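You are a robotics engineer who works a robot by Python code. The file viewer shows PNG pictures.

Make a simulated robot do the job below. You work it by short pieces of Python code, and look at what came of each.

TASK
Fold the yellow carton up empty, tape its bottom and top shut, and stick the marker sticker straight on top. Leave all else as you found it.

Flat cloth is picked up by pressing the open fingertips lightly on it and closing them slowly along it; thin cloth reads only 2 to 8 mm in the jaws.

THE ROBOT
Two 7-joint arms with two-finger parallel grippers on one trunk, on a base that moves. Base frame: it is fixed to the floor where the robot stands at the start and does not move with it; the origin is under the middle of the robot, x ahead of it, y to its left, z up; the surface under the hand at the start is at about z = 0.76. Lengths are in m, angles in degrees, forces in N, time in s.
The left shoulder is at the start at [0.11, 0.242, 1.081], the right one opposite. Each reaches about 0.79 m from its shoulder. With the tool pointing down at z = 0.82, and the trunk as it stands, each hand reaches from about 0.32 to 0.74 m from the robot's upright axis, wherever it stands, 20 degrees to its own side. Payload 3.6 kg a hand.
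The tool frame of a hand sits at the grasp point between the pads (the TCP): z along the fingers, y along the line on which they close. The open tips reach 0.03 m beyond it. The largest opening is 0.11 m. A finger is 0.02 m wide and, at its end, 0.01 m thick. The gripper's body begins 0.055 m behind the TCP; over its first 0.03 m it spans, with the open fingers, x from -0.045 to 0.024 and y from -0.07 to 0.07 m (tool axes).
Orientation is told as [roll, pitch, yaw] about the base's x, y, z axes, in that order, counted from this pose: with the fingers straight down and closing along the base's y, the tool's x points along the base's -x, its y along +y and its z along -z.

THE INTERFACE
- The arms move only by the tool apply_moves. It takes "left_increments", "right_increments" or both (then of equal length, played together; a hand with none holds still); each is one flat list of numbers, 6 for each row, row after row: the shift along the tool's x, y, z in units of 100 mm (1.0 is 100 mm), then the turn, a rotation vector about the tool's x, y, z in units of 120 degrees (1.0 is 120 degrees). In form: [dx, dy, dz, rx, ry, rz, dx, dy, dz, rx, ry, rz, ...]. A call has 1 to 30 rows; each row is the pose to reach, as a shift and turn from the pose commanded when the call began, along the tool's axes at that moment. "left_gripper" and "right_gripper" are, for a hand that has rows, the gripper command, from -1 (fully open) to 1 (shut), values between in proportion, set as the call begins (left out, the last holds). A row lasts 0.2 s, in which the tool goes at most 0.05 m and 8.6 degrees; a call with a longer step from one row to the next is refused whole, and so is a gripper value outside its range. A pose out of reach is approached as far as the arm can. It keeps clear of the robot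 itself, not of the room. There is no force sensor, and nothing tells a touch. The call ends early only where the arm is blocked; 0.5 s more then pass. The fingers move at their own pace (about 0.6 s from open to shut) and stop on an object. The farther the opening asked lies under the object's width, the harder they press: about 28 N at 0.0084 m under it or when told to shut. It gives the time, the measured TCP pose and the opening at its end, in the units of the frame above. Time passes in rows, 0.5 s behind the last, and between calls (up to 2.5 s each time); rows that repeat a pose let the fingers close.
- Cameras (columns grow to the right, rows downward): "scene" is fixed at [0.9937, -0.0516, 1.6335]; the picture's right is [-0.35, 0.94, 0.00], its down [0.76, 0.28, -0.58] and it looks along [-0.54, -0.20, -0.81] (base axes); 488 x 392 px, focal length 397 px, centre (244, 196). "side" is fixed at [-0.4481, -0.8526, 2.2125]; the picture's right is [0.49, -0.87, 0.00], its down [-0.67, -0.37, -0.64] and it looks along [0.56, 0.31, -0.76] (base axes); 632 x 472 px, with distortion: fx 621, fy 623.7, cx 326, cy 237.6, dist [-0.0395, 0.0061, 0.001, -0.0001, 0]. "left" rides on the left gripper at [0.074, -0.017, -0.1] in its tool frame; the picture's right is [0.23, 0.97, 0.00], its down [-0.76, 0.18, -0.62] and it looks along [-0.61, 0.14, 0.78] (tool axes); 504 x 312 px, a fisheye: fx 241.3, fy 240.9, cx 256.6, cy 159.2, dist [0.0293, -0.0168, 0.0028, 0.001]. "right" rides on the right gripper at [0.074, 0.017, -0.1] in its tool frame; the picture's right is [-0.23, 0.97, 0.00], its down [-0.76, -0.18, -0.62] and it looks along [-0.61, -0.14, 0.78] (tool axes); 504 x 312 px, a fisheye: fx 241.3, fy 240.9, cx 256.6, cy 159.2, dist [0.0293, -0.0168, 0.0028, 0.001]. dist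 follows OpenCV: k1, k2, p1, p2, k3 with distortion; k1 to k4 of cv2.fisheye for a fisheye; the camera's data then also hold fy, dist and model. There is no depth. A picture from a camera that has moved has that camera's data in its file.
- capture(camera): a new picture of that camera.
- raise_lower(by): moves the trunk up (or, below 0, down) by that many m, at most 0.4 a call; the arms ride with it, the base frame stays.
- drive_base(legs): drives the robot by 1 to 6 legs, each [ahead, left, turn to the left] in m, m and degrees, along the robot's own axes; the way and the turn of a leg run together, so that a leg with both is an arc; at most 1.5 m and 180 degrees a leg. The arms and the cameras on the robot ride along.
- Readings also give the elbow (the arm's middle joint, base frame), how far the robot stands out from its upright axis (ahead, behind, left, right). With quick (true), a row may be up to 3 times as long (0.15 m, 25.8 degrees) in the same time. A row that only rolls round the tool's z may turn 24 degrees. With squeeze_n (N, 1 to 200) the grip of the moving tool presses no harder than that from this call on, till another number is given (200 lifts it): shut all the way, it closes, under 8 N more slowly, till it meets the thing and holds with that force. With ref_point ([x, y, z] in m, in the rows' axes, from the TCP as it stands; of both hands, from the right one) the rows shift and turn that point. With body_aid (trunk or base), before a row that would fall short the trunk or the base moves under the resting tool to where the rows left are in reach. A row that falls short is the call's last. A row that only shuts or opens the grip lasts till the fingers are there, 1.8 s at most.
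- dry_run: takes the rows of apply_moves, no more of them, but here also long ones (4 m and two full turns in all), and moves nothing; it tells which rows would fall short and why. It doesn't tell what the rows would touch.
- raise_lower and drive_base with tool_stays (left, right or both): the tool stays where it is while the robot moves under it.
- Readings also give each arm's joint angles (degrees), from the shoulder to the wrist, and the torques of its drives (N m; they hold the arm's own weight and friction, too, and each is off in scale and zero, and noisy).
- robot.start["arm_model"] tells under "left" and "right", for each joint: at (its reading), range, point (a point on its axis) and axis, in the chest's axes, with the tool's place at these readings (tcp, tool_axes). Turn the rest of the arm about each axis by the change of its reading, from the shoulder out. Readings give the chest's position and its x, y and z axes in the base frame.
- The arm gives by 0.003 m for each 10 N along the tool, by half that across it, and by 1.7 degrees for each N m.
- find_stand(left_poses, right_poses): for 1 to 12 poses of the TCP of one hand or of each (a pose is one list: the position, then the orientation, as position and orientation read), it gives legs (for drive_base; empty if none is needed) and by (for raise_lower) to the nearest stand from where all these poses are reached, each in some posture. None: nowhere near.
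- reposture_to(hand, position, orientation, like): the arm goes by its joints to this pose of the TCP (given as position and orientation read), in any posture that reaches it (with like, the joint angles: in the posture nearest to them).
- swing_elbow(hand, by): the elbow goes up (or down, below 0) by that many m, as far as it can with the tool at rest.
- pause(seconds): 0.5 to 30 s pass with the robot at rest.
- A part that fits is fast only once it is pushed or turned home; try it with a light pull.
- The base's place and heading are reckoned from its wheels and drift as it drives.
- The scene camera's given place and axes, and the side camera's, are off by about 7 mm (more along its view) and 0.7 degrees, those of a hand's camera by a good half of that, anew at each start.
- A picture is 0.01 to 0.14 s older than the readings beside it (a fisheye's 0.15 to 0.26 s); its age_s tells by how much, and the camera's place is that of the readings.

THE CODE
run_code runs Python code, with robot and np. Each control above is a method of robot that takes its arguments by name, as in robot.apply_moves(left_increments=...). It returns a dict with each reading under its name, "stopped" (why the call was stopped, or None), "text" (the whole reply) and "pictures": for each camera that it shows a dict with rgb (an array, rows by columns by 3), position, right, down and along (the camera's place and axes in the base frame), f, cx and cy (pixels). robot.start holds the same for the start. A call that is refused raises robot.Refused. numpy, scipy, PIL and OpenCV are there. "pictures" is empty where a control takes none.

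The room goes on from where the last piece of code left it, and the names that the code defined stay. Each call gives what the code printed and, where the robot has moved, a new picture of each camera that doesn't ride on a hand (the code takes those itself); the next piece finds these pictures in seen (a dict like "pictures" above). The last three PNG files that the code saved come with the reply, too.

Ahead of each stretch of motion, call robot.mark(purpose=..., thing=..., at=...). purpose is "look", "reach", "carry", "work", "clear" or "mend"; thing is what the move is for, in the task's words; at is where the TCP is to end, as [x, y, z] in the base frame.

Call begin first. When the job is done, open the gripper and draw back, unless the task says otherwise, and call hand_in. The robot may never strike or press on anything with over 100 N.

Request:
begin()

```text
The code runs in /workdir/runs/start0.
time: 0.0
left_position: [0.3354, 0.0951, 1.0726]
left_orientation: [0.0, 0.2, -0.1]
left_width: 0.1099
left_joint angles: [147.6, 32.1, -93.9, 125.9, 162.7, -102.6, 122.7]
left_joint torques: [8.77, -0.11, 4.84, -4.34, 0.09, 0.01, 0.05]
left_elbow: [0.316, 0.3827, 1.2692]
right_position: [0.3539, -0.209, 0.9463]
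right_orientation: [0.1, 0.0, 0.0]
right_width: 0.11
right_joint angles: [112.8, 58.5, -85.1, 142.1, 140.2, -115.1, 122.4]
right_joint torques: [9.91, -0.6, 5.6, -1.27, 0.07, -0.04, 0.01]
right_elbow: [0.2965, -0.4919, 1.1105]
trunk travel left (down, up): [-0.199, 0.564]
robot x, y, heading: [-0.0051, 0.0009, 0.4]
stands out: [0.412, 0.278, 0.443, 0.556]
chest position: [0.0925, -0.0003, 1.0852]
chest axes: [[0.9674, 0.0, -0.2533], [0.0, 1.0, 0.0001], [0.2533, -0.0001, 0.9674]]
at 0 s; pictures: scene, side
```

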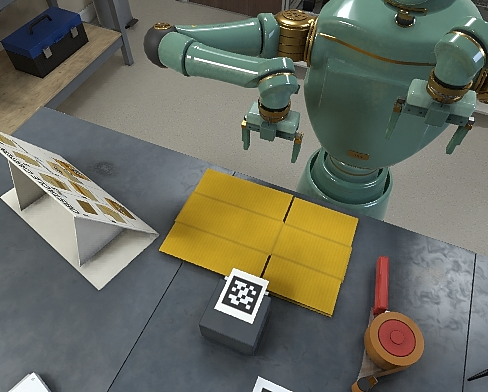

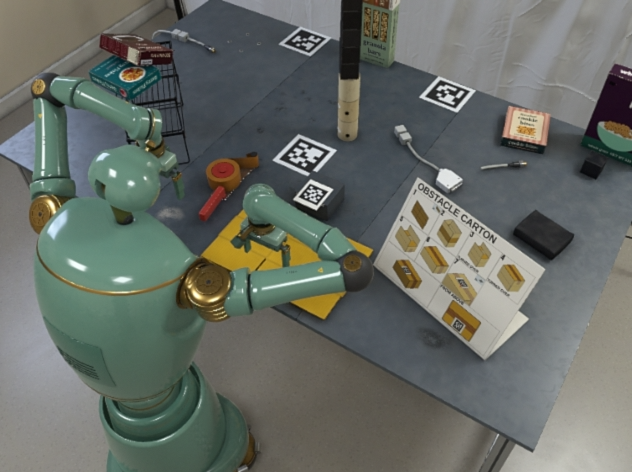

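```python
from PIL import Image
import numpy as np, cv2, os
print(robot.start.keys())
for k,v in robot.start.items():
    if k not in ('pictures','text'): print(k, v)
P={}
for c in ['scene','side','left','right']:
    r=robot.capture(camera=c)
    P[c]=r['pictures'][c]
    print(c,{k:v for k,v in P[c].items() if k!='rgb'})
def save(name,rgb,s=2,box=None):
    im=Image.fromarray(np.asarray(rgb).astype(np.uint8))
    if box: im=im.crop(box)
    im=im.resize((int(im.width*s),int(im.height*s)),Image.LANCZOS)
    im.save(name); return name
save('scene.png',P['scene']['rgb'],3)
save('left.png',P['left']['rgb'],2.5)
save('right.png',P['right']['rgb'],2.5)
```

```text
dict_keys(['stopped', 'text', 'time', 'left_position', 'left_orientation', 'left_width', 'left_joint angles', 'left_joint torques', 'left_elbow', 'right_position', 'right_orientation', 'right_width', 'right_joint angles', 'right_joint torques', 'right_elbow', 'trunk travel left (down, up)', 'robot x, y, heading', 'stands out', 'chest position', 'chest axes', 'pictures', 'arm_model'])
stopped None
time 0.0
left_position [0.3354, 0.0951, 1.0726]
left_orientation [0.0, 0.2, -0.1]
left_width 0.1099
left_joint angles [147.6, 32.1, -93.9, 125.9, 162.7, -102.6, 122.7]
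left_joint torques [8.77, -0.11, 4.84, -4.34, 0.09, 0.01, 0.05]
left_elbow [0.316, 0.3827, 1.2692]
right_position [0.3539, -0.209, 0.9463]
right_orientation [0.1, 0.0, 0.0]
right_width 0.11
right_joint angles [112.8, 58.5, -85.1, 142.1, 140.2, -115.1, 122.4]
right_joint torques [9.91, -0.6, 5.6, -1.27, 0.07, -0.04, 0.01]
right_elbow [0.2965, -0.4919, 1.1105]
trunk travel left (down, up) [-0.199, 0.564]
robot x, y, heading [-0.0051, 0.0009, 0.4]
stands out [0.412, 0.278, 0.443, 0.556]
chest position [0.0925, -0.0003, 1.0852]
chest axes [[0.9674, 0.0, -0.2533], [0.0, 1.0, 0.0001], [0.2533, -0.0001, 0.9674]]
arm_model {'left': {'at': [147.6, 32.1, -93.94, 125.91, 162.75, -102.63, 122.7], 'range': [[-66.0, 170.0], [-23.0, 147.0], [-147.0, 147.0], [2.0, 144.0], [-164.0, 164.0], [-164.0, 164.0], [-172.0, 172.0]], 'point': [[0.0193, 0.1738, 0.0001], [0.0193, 0.2418, 0.0001], [0.0618, 0.2915, 0.0671], [0.1708, 0.3829, 0.2354], [0.1883, 0.2892, 0.2513], [0.1904, 0.0941, 0.2343], [0.2044, 0.0942, 0.1811]], 'axis': [[0.0, -1.0, 0.0001], [-0.8447, 0.0, 0.5353], [-0.4535, -0.5314, -0.7155], [0.8232, 0.0581, -0.5648], [-0.0108, 0.9962, 0.0868], [-0.8319, 0.467, 0.2997], [-0.2529, -0.0004, 0.9675]], 'slides': [False, False, False, False, False, False, False], 'tcp': [0.2385, 0.0942, 0.0505], 'tool_axes': [[-0.9675, -0.0008, -0.2529], [-0.0009, 1.0, 0.0002], [0.2529, 0.0004, -0.9675]]}, 'right': {'at': [112.79, 58.54, -85.08, 142.11, 140.21, -115.11, 122.35], 'range': [[-66.0, 170.0], [-23.0, 147.0], [-147.0, 147.0], [2.0, 144.0], [-164.0, 164.0], [-164.0, 164.0], [-172.0, 172.0]], 'point': [[0.0193, -0.1736, 0.0002], [0.0193, -0.2416, 0.0002], [0.0644, -0.3215, 0.0191], [0.1913, -0.4926, 0.0753], [0.2246, -0.4044, 0.0967], [0.2405, -0.2101, 0.1145], [0.2544, -0.2101, 0.0613]], 'axis':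 [[0.0, -1.0, 0.0001], [0.3878, -0.0001, -0.9217], [0.4811, -0.853, 0.2025], [-0.4539, -0.0447, 0.8899], [0.0809, 0.9925, 0.0912], [0.8343, 0.4634, -0.2989], [0.2532, -0.0003, -0.9674]], 'slides': [False, False, False, False, False, False, False], 'tcp': [0.2886, -0.2101, -0.0693], 'tool_axes': [[-0.9674, -0.0002, -0.2532], [-0.0001, 1.0, -0.0004], [0.2532, -0.0003, -0.9674]]}}
scene {'position': array([ 0.9937, -0.0516,  1.6335]), 'right': array([-0.3465,  0.9381,  0.    ]), 'down': array([ 0.7641,  0.2823, -0.58  ]), 'along': array([-0.5441, -0.201 , -0.8146]), 'f': 396.7, 'cx': 244.0, 'cy': 196.0, 'age_s': 0.095}
side {'position': array([-0.4481, -0.8526,  2.2125]), 'right': array([ 0.4883, -0.8727,  0.    ]), 'down': array([-0.667 , -0.3732, -0.6448]), 'along': array([ 0.5627,  0.3149, -0.7643]), 'f': 621.0, 'cx': 326.0, 'cy': 237.6, 'fy': 623.7, 'dist': array([-0.0395,  0.0061,  0.001 , -0.0001,  0.    ]), 'model': 'radial', 'age_s': 0.098}
left {'position': array([0.2612, 0.0764, 1.1753]), 'right': array([-0.2264,  0.9741,  0.0019]), 'down': array([0.7624, 0.1759, 0.6228]), 'along': array([ 0.6063,  0.1424, -0.7824]), 'f': 241.3, 'cx': 256.6, 'cy': 159.2, 'fy': 240.9, 'dist': array([ 0.0293, -0.0168,  0.0028,  0.001 ]), 'model': 'fisheye', 'age_s': 0.19}
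right {'position': array([ 0.2799, -0.1933,  1.0447]), 'right': array([ 2.276e-01,  9.738e-01, -4.000e-04]), 'down': array([ 0.7626, -0.178 ,  0.6219]), 'along': array([ 0.6055, -0.1418, -0.7831]), 'f': 241.3, 'cx': 256.6, 'cy': 159.2, 'fy': 240.9, 'dist': array([ 0.0293, -0.0168,  0.0028,  0.001 ]), 'model': 'fisheye', 'age_s': 0.198}
at 0 s; pictures: scene.png, left.png, right.png
```

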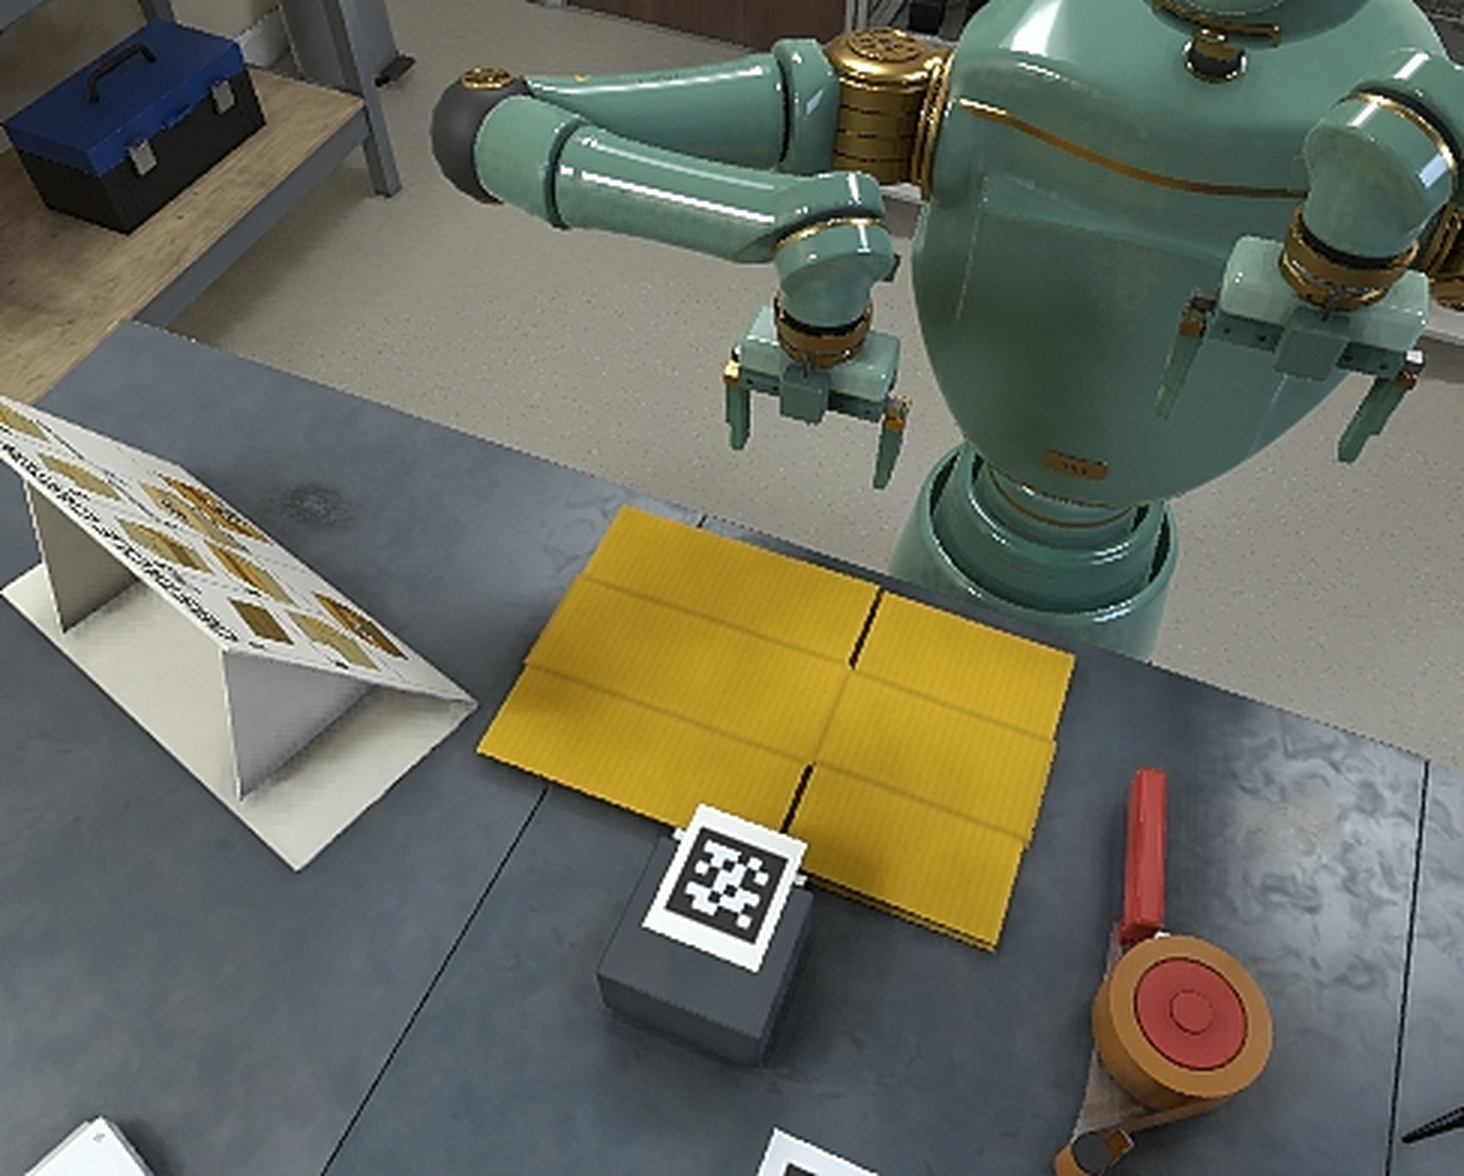

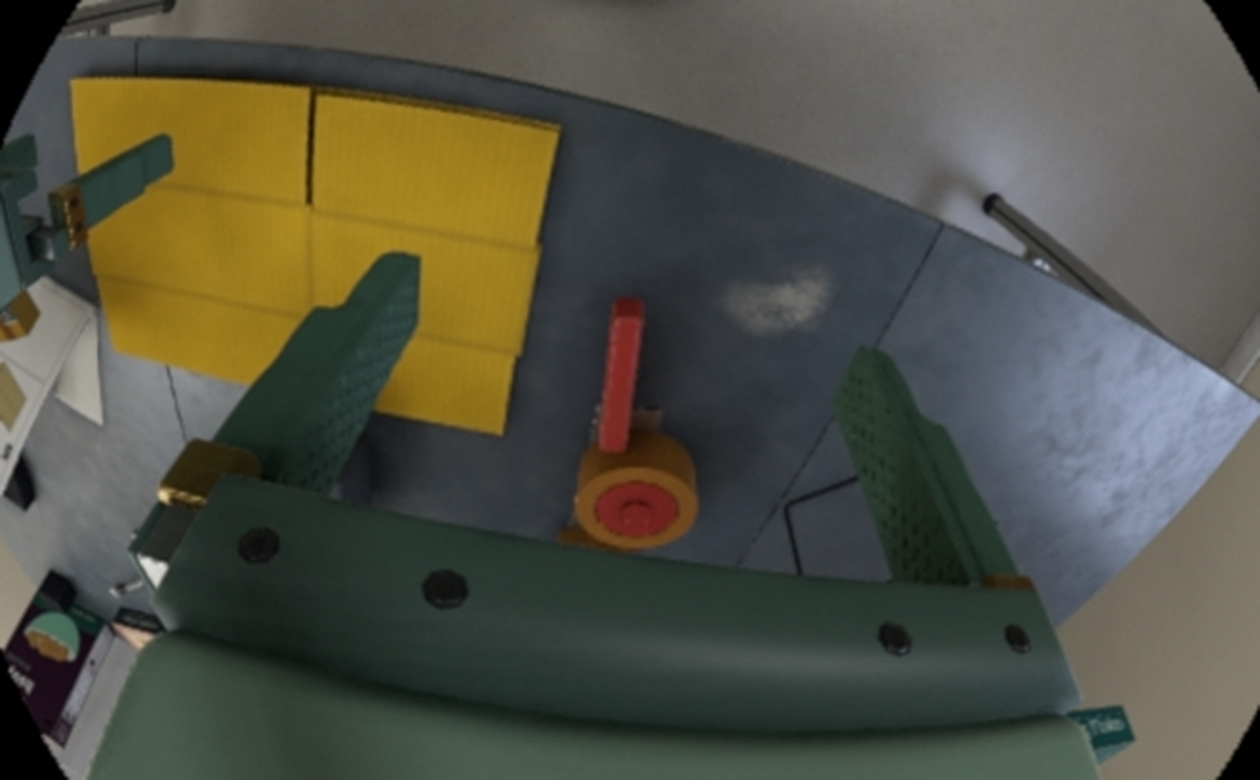

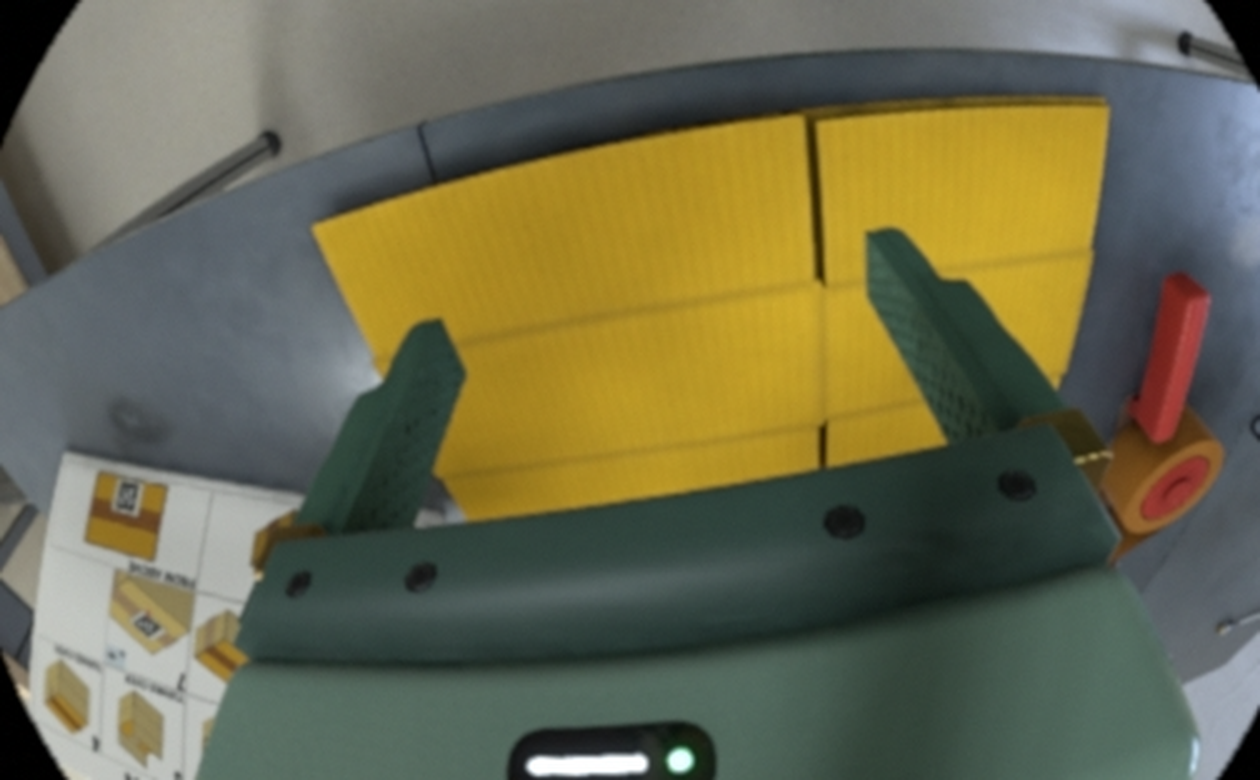

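```python
def avg(c,n=6):
    ims=[robot.capture(camera=c)['pictures'][c] for _ in range(n)]
    d=dict(ims[-1]); d['rgb']=np.mean([np.asarray(i['rgb']).astype(float) for i in ims],0)
    return d
A={c:avg(c) for c in ['scene','side','left','right']}
save('card.png',A['side']['rgb'],7,(365,165,560,370))
save('gun.png',A['side']['rgb'],8,(175,120,365,260))
save('gun2.png',A['scene']['rgb'],8,(320,240,460,392))
```

```text
at 0 s; pictures: card.png, gun.png, gun2.png
```

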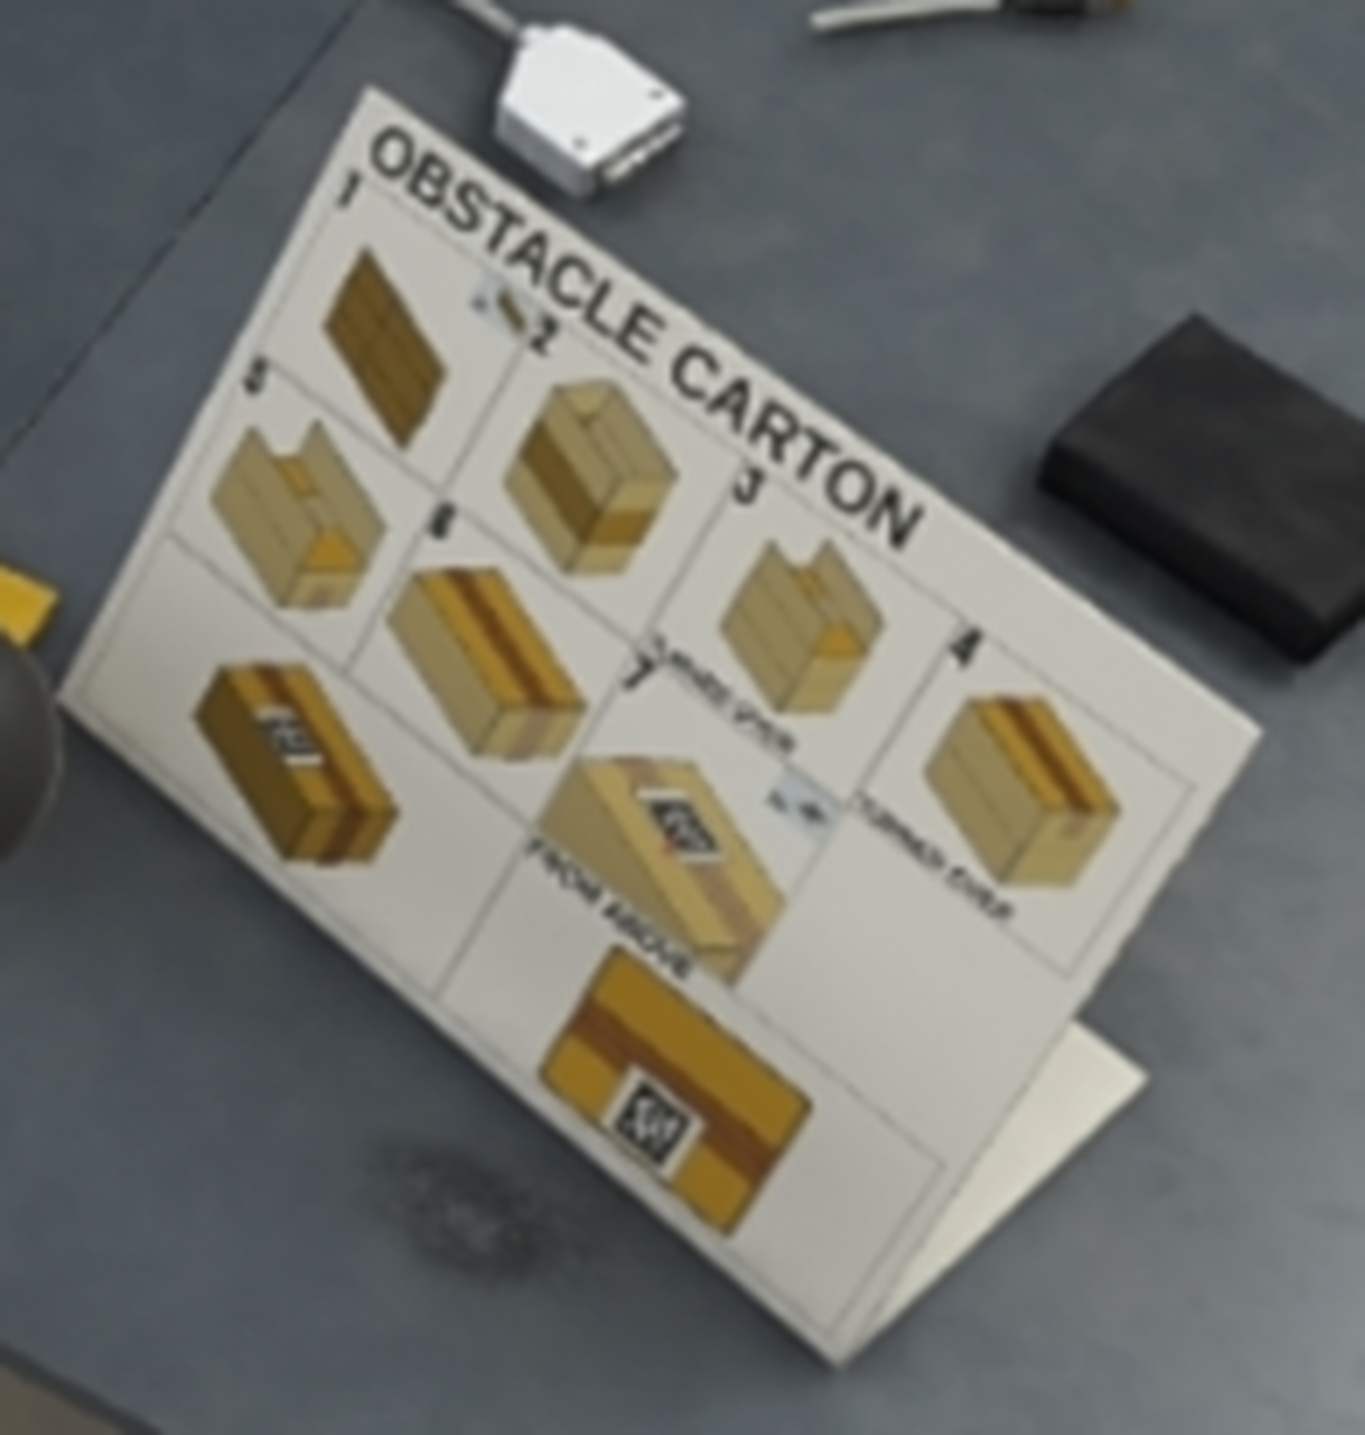

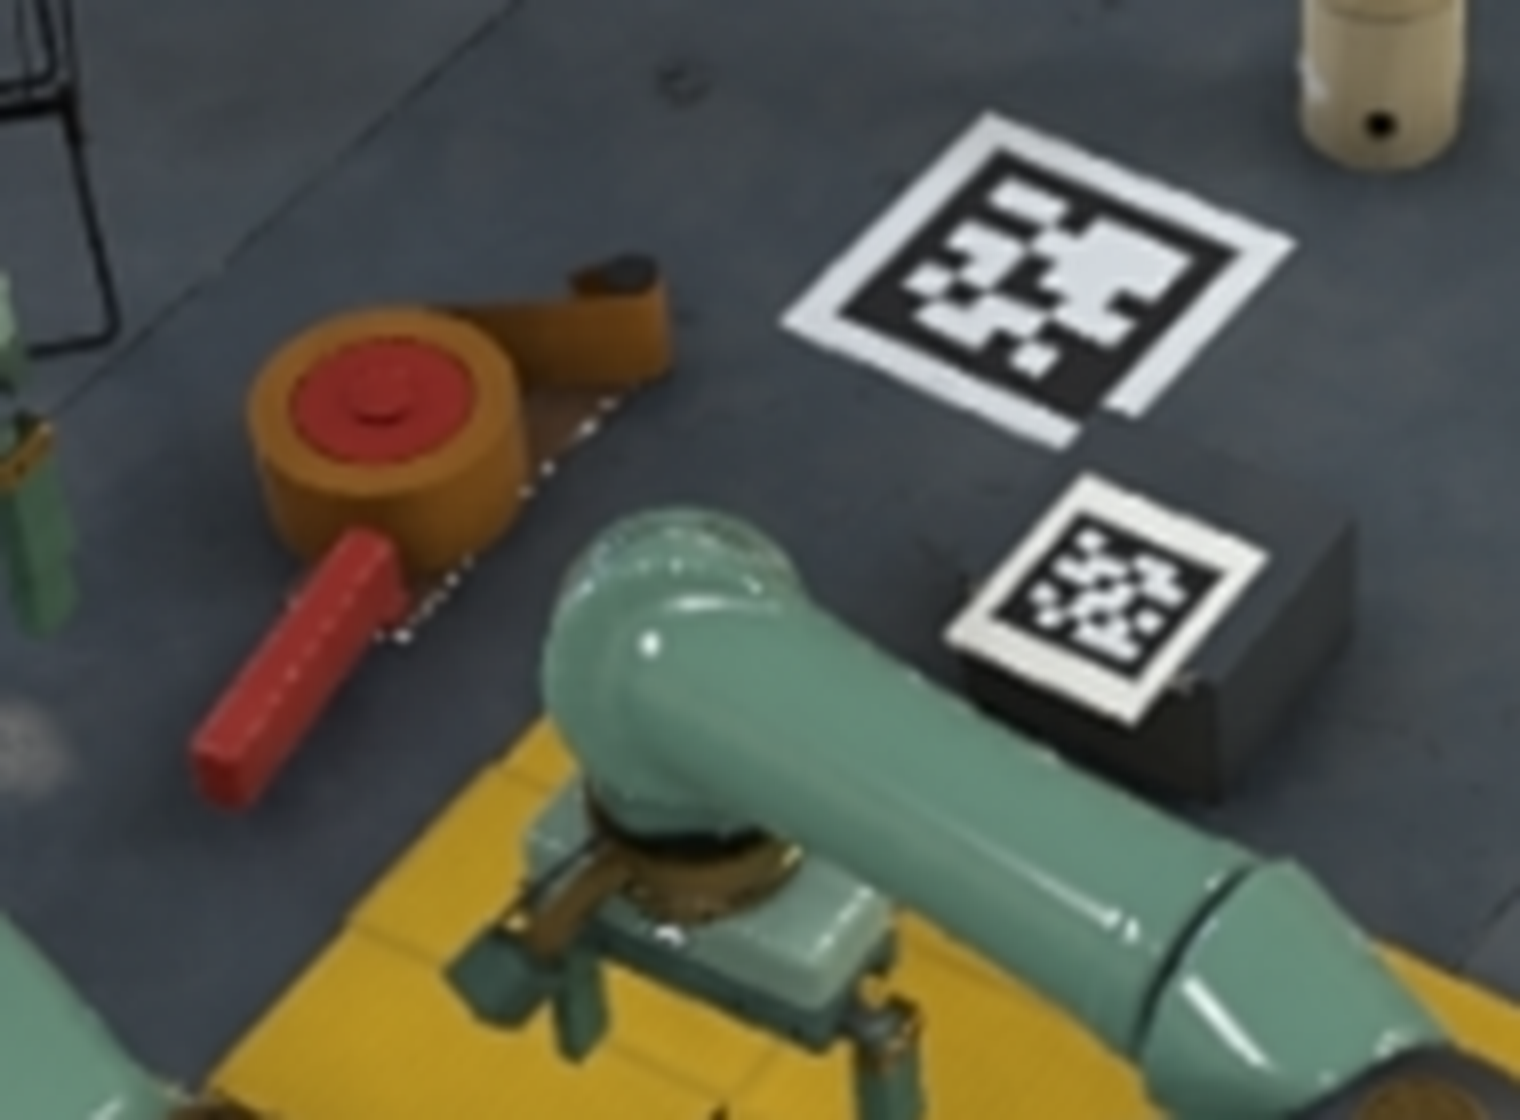

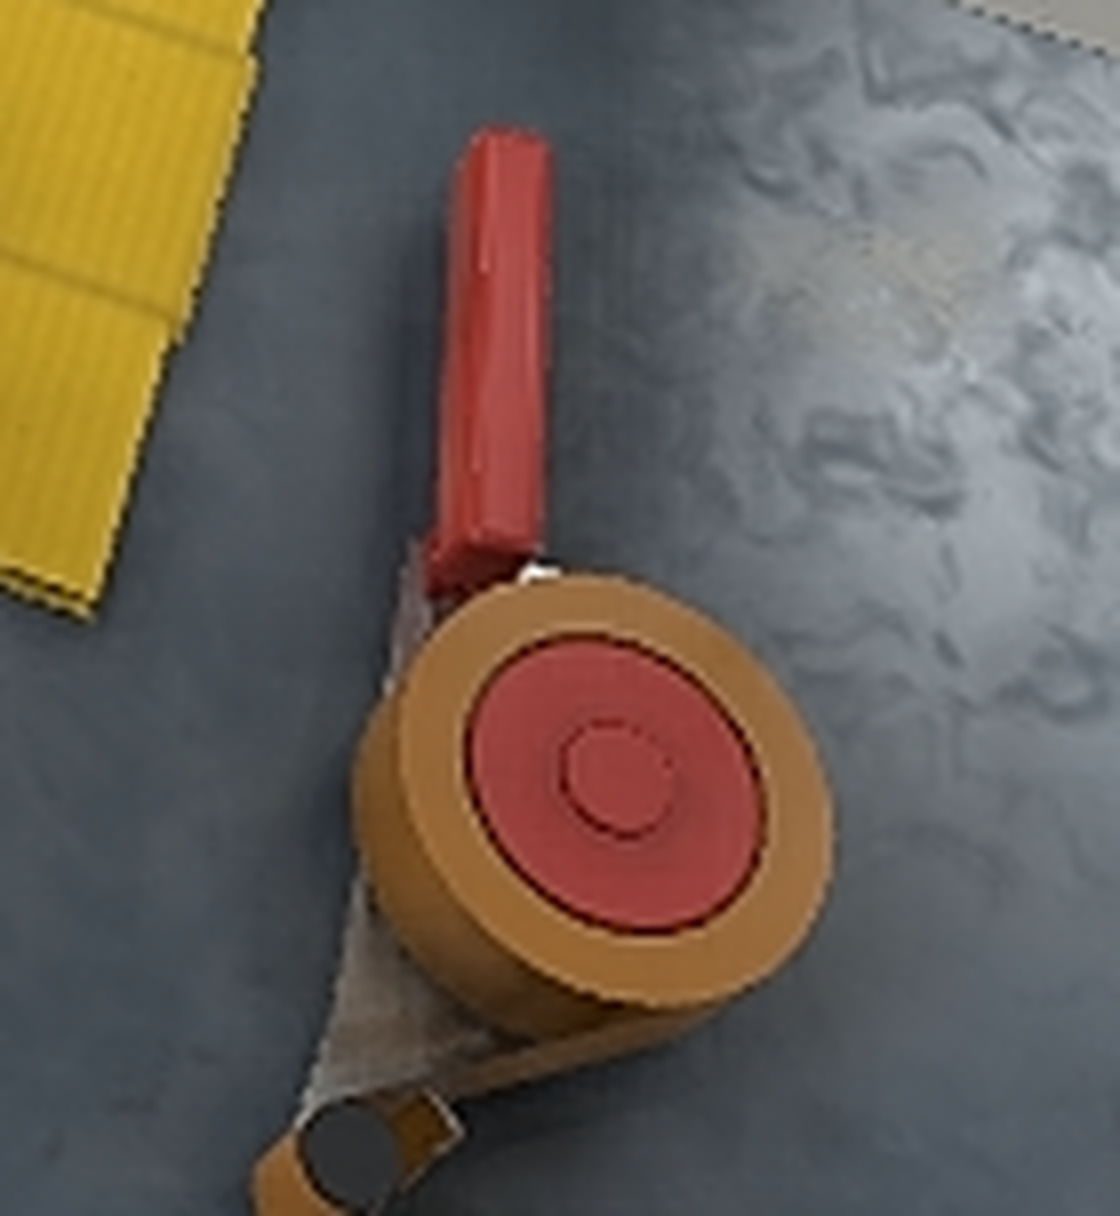

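```python
from scipy.spatial.transform import Rotation as Rot
def camR(c): return np.array([c['right'],c['down'],c['along']],float)
def proj(c,X):
    X=np.atleast_2d(np.asarray(X,float)); p=(X-c['position'])@camR(c).T
    fx=c['f']; fy=c.get('fy',fx); m=c.get('model')
    if m=='fisheye':
        r=np.hypot(p[:,0],p[:,1])+1e-12; th=np.arctan2(r,p[:,2]); k=c['dist']
        td=th*(1+k[0]*th**2+k[1]*th**4+k[2]*th**6+k[3]*th**8)
        x=td*p[:,0]/r; y=td*p[:,1]/r
    else:
        x=p[:,0]/p[:,2]; y=p[:,1]/p[:,2]
        if m=='radial':
            k1,k2,p1,p2,k3=c['dist']; r2=x*x+y*y; s=1+k1*r2+k2*r2**2+k3*r2**3
            x,y=x*s+2*p1*x*y+p2*(r2+2*x*x), y*s+p1*(r2+2*y*y)+2*p2*x*y
    return np.stack([fx*x+c['cx'],fy*y+c['cy']],1)
def ray(c,uv):
    fx=c['f']; fy=c.get('fy',fx); m=c.get('model')
    x=(uv[0]-c['cx'])/fx; y=(uv[1]-c['cy'])/fy
    if m=='fisheye':
        td=np.hypot(x,y)+1e-12; th=td; k=c['dist']
        for _ in range(20): th=td/(1+k[0]*th**2+k[1]*th**4+k[2]*th**6+k[3]*th**8)
        d=np.array([np.sin(th)*x/td,np.sin(th)*y/td,np.cos(th)])
    else:
        if m=='radial':
            k1,k2,p1,p2,k3=c['dist']; x0,y0=x,y
            for _ in range(20):
                r2=x*x+y*y; s=1+k1*r2+k2*r2**2+k3*r2**3
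                x,y=(x0-2*p1*x*y-p2*(r2+2*x*x))/s,(y0-p1*(r2+2*y*y)-2*p2*x*y)/s
        d=np.array([x,y,1.])
    d=d@camR(c); return d/np.linalg.norm(d)
def onz(c,uv,z):
    d=ray(c,uv); return c['position']+d*(z-c['position'][2])/d[2]
def tri(obs):
    M=np.zeros((3,3)); b=np.zeros(3)
    for c,uv in obs:
        d=ray(c,uv); Q=np.eye(3)-np.outer(d,d); M+=Q; b+=Q@c['position']
    X=np.linalg.solve(M,b)
    return X,[np.round(proj(c,X)[0]-uv,1) for c,uv in obs]
from PIL import ImageDraw
def topview(c,z,xr,yr,res=0.0005,name=None,grid=0.05):
    # picture up = +x, picture left = +y
    xs=np.arange(xr[1],xr[0],-res); ys=np.arange(yr[1],yr[0],-res)
    Y,X=np.meshgrid(ys,xs); pts=np.stack([X.ravel(),Y.ravel(),np.full(X.size,z)],1)
    uv=proj(c,pts).reshape(*X.shape,2).astype(np.float32)
    im=cv2.remap(np.asarray(c['rgb']).astype(np.uint8),uv[...,0]-0.0,uv[...,1]-0.0,cv2.INTER_CUBIC)
    im=Image.fromarray(im); d=ImageDraw.Draw(im)
    if grid:
        for x in np.arange(np.ceil(xr[0]/grid)*grid,xr[1],grid):
            r=(xr[1]-x)/res; d.text((2,r),'%.2f'%x,fill=(0,255,255))
            for y in np.arange(np.ceil(yr[0]/grid)*grid,yr[1],grid):
                q=(yr[1]-y)/res; d.line([q-4,r,q+4,r],fill=(0,255,255)); d.line([q,r-4,q,r+4],fill=(0,255,255))
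        for y in np.arange(np.ceil(yr[0]/grid)*grid,yr[1],grid):
            d.text(((yr[1]-y)/res,2),'%.2f'%y,fill=(0,255,255))
    if name: im.save(name)
    return im
src=np.float32([[368,87],[1262,732],[835,1367],[57,697]])/7+np.float32([365,165])-0.5
H=cv2.getPerspectiveTransform(src,np.float32([[0,0],[1400,0],[1400,1100],[0,1100]]))
Image.fromarray(cv2.warpPerspective(A['side']['rgb'].astype(np.uint8),H,(1400,1100),flags=cv2.INTER_CUBIC)).save('cardr.png')
topview(A['scene'],0.765,(0.15,0.85),(-0.55,0.35),0.0007,'top1.png')
topview(A['side'],0.76,(0.1,1.3),(-0.9,0.9),0.0013,'top2.png',0.1)
```

```text
at 0 s; pictures: cardr.png, top1.png, top2.png
```

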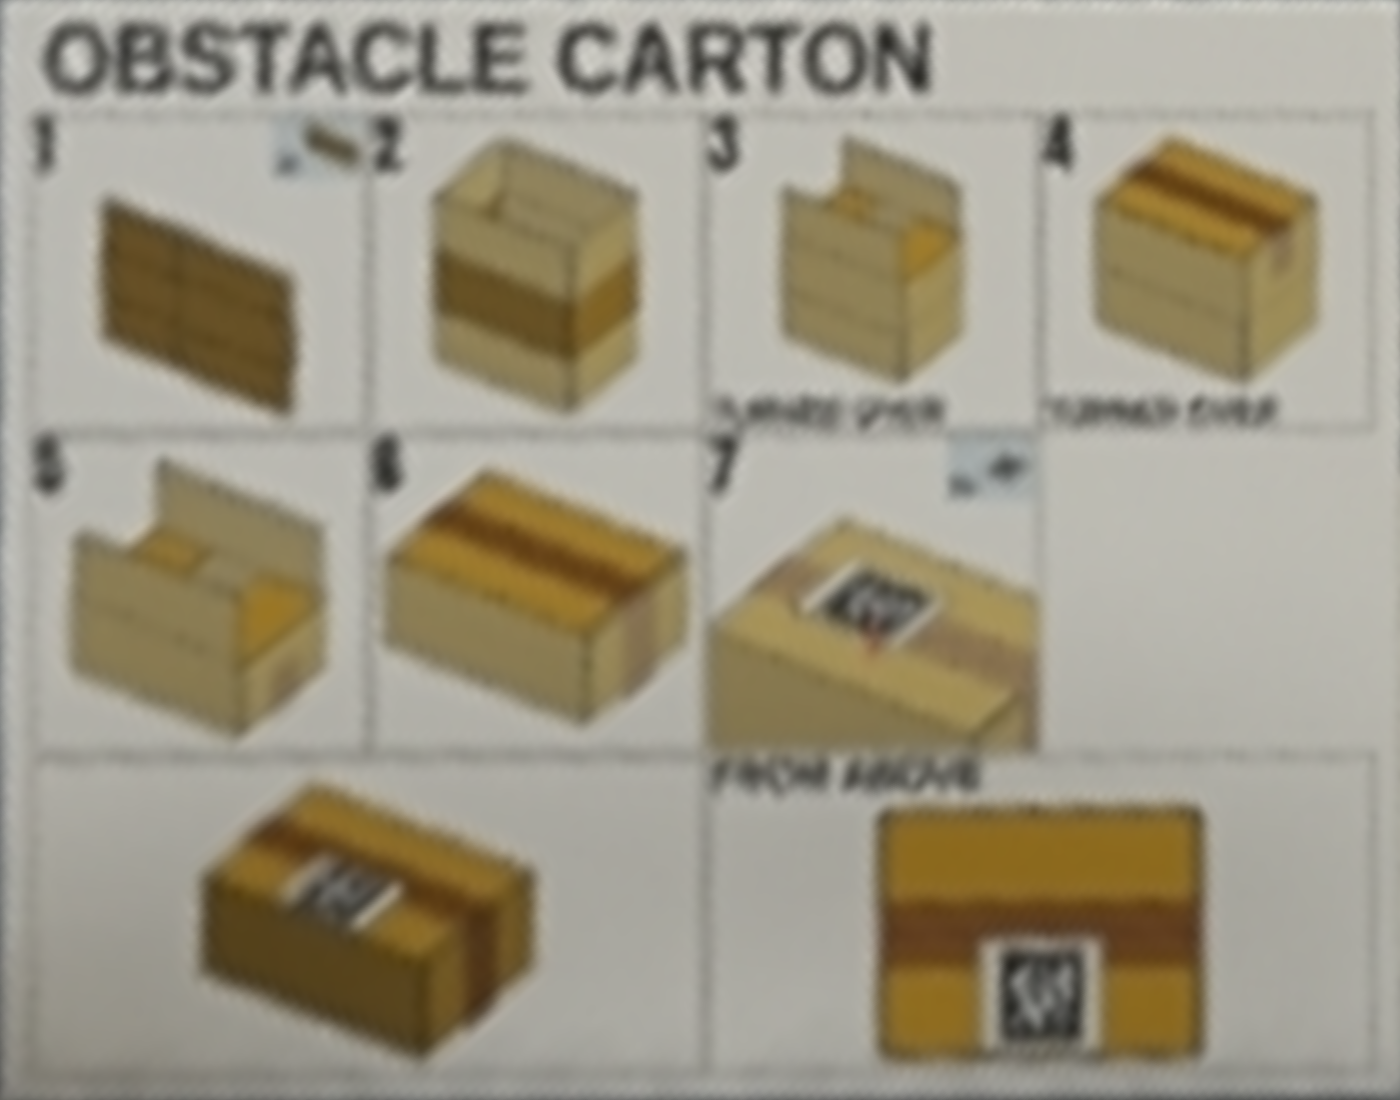

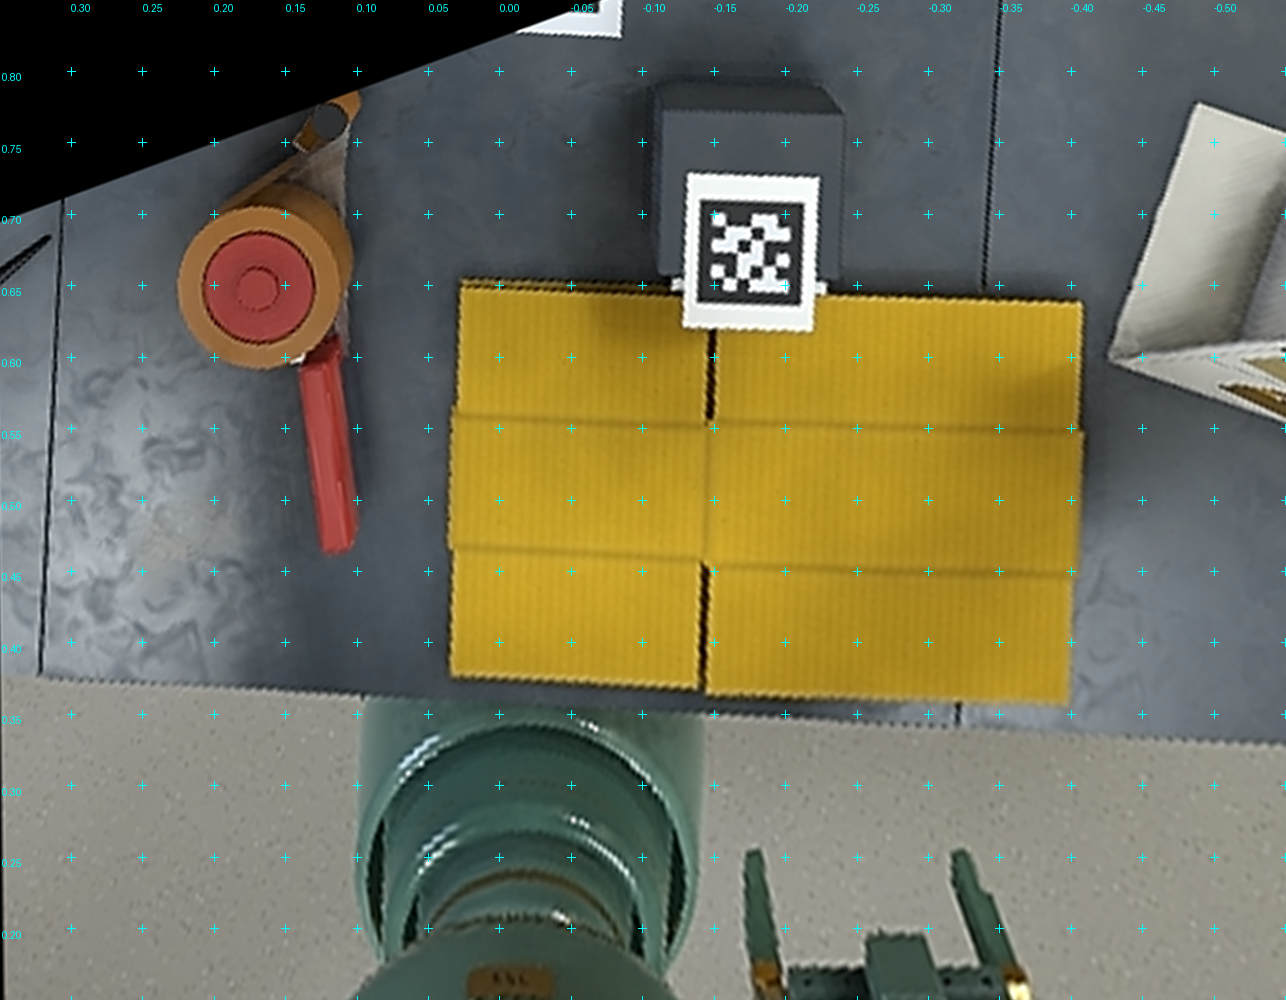

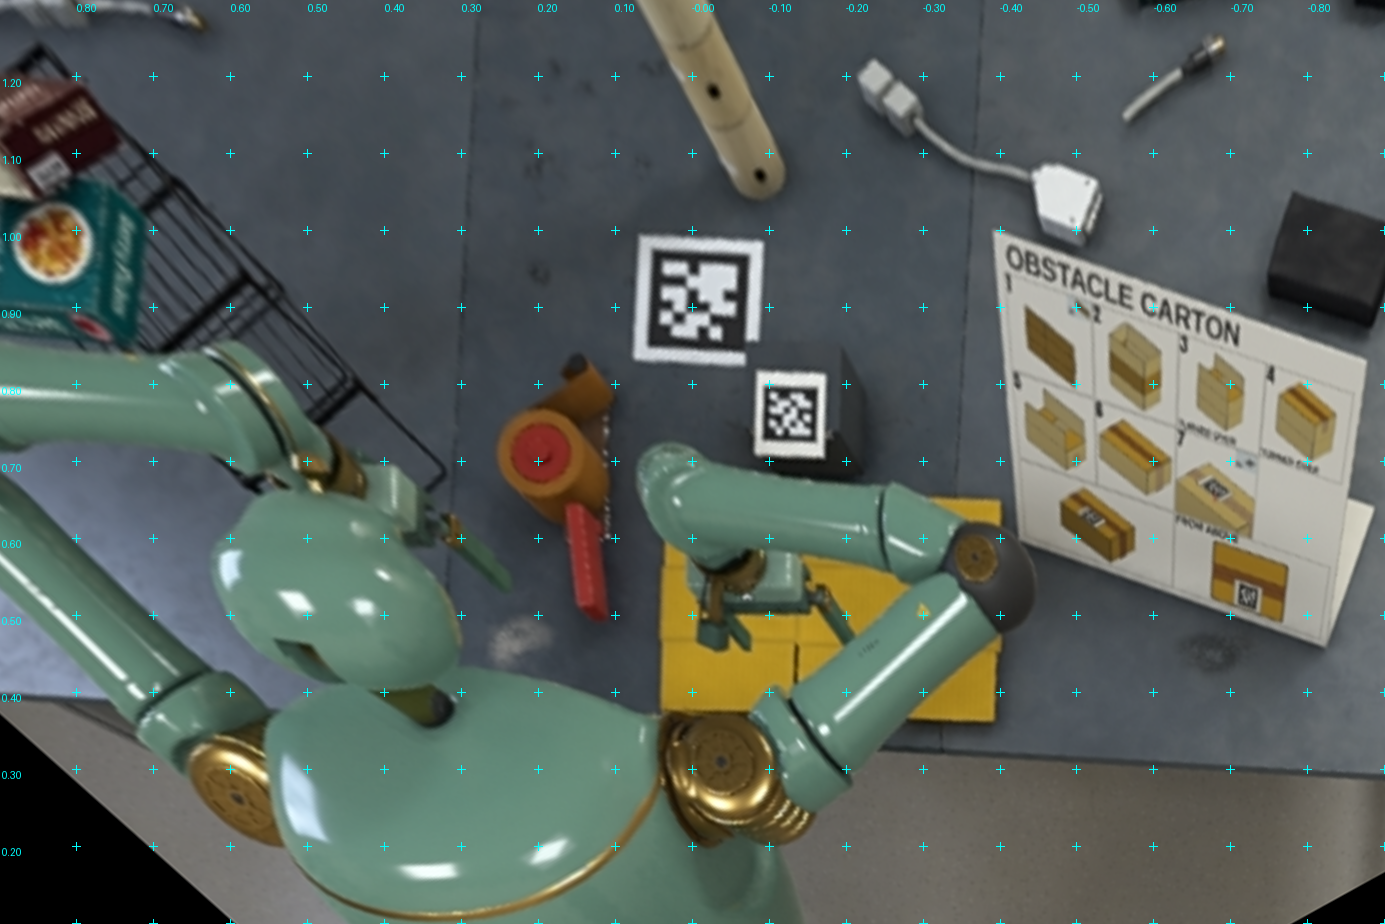

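```python
save('e1.png',A['scene']['rgb'],7,(150,155,370,365))
save('e2.png',A['right']['rgb'],4.5,(110,10,470,200))
save('e3.png',A['left']['rgb'],5.5,(10,10,300,230))
```

```text
at 0 s; pictures: e1.png, e2.png, e3.png
```

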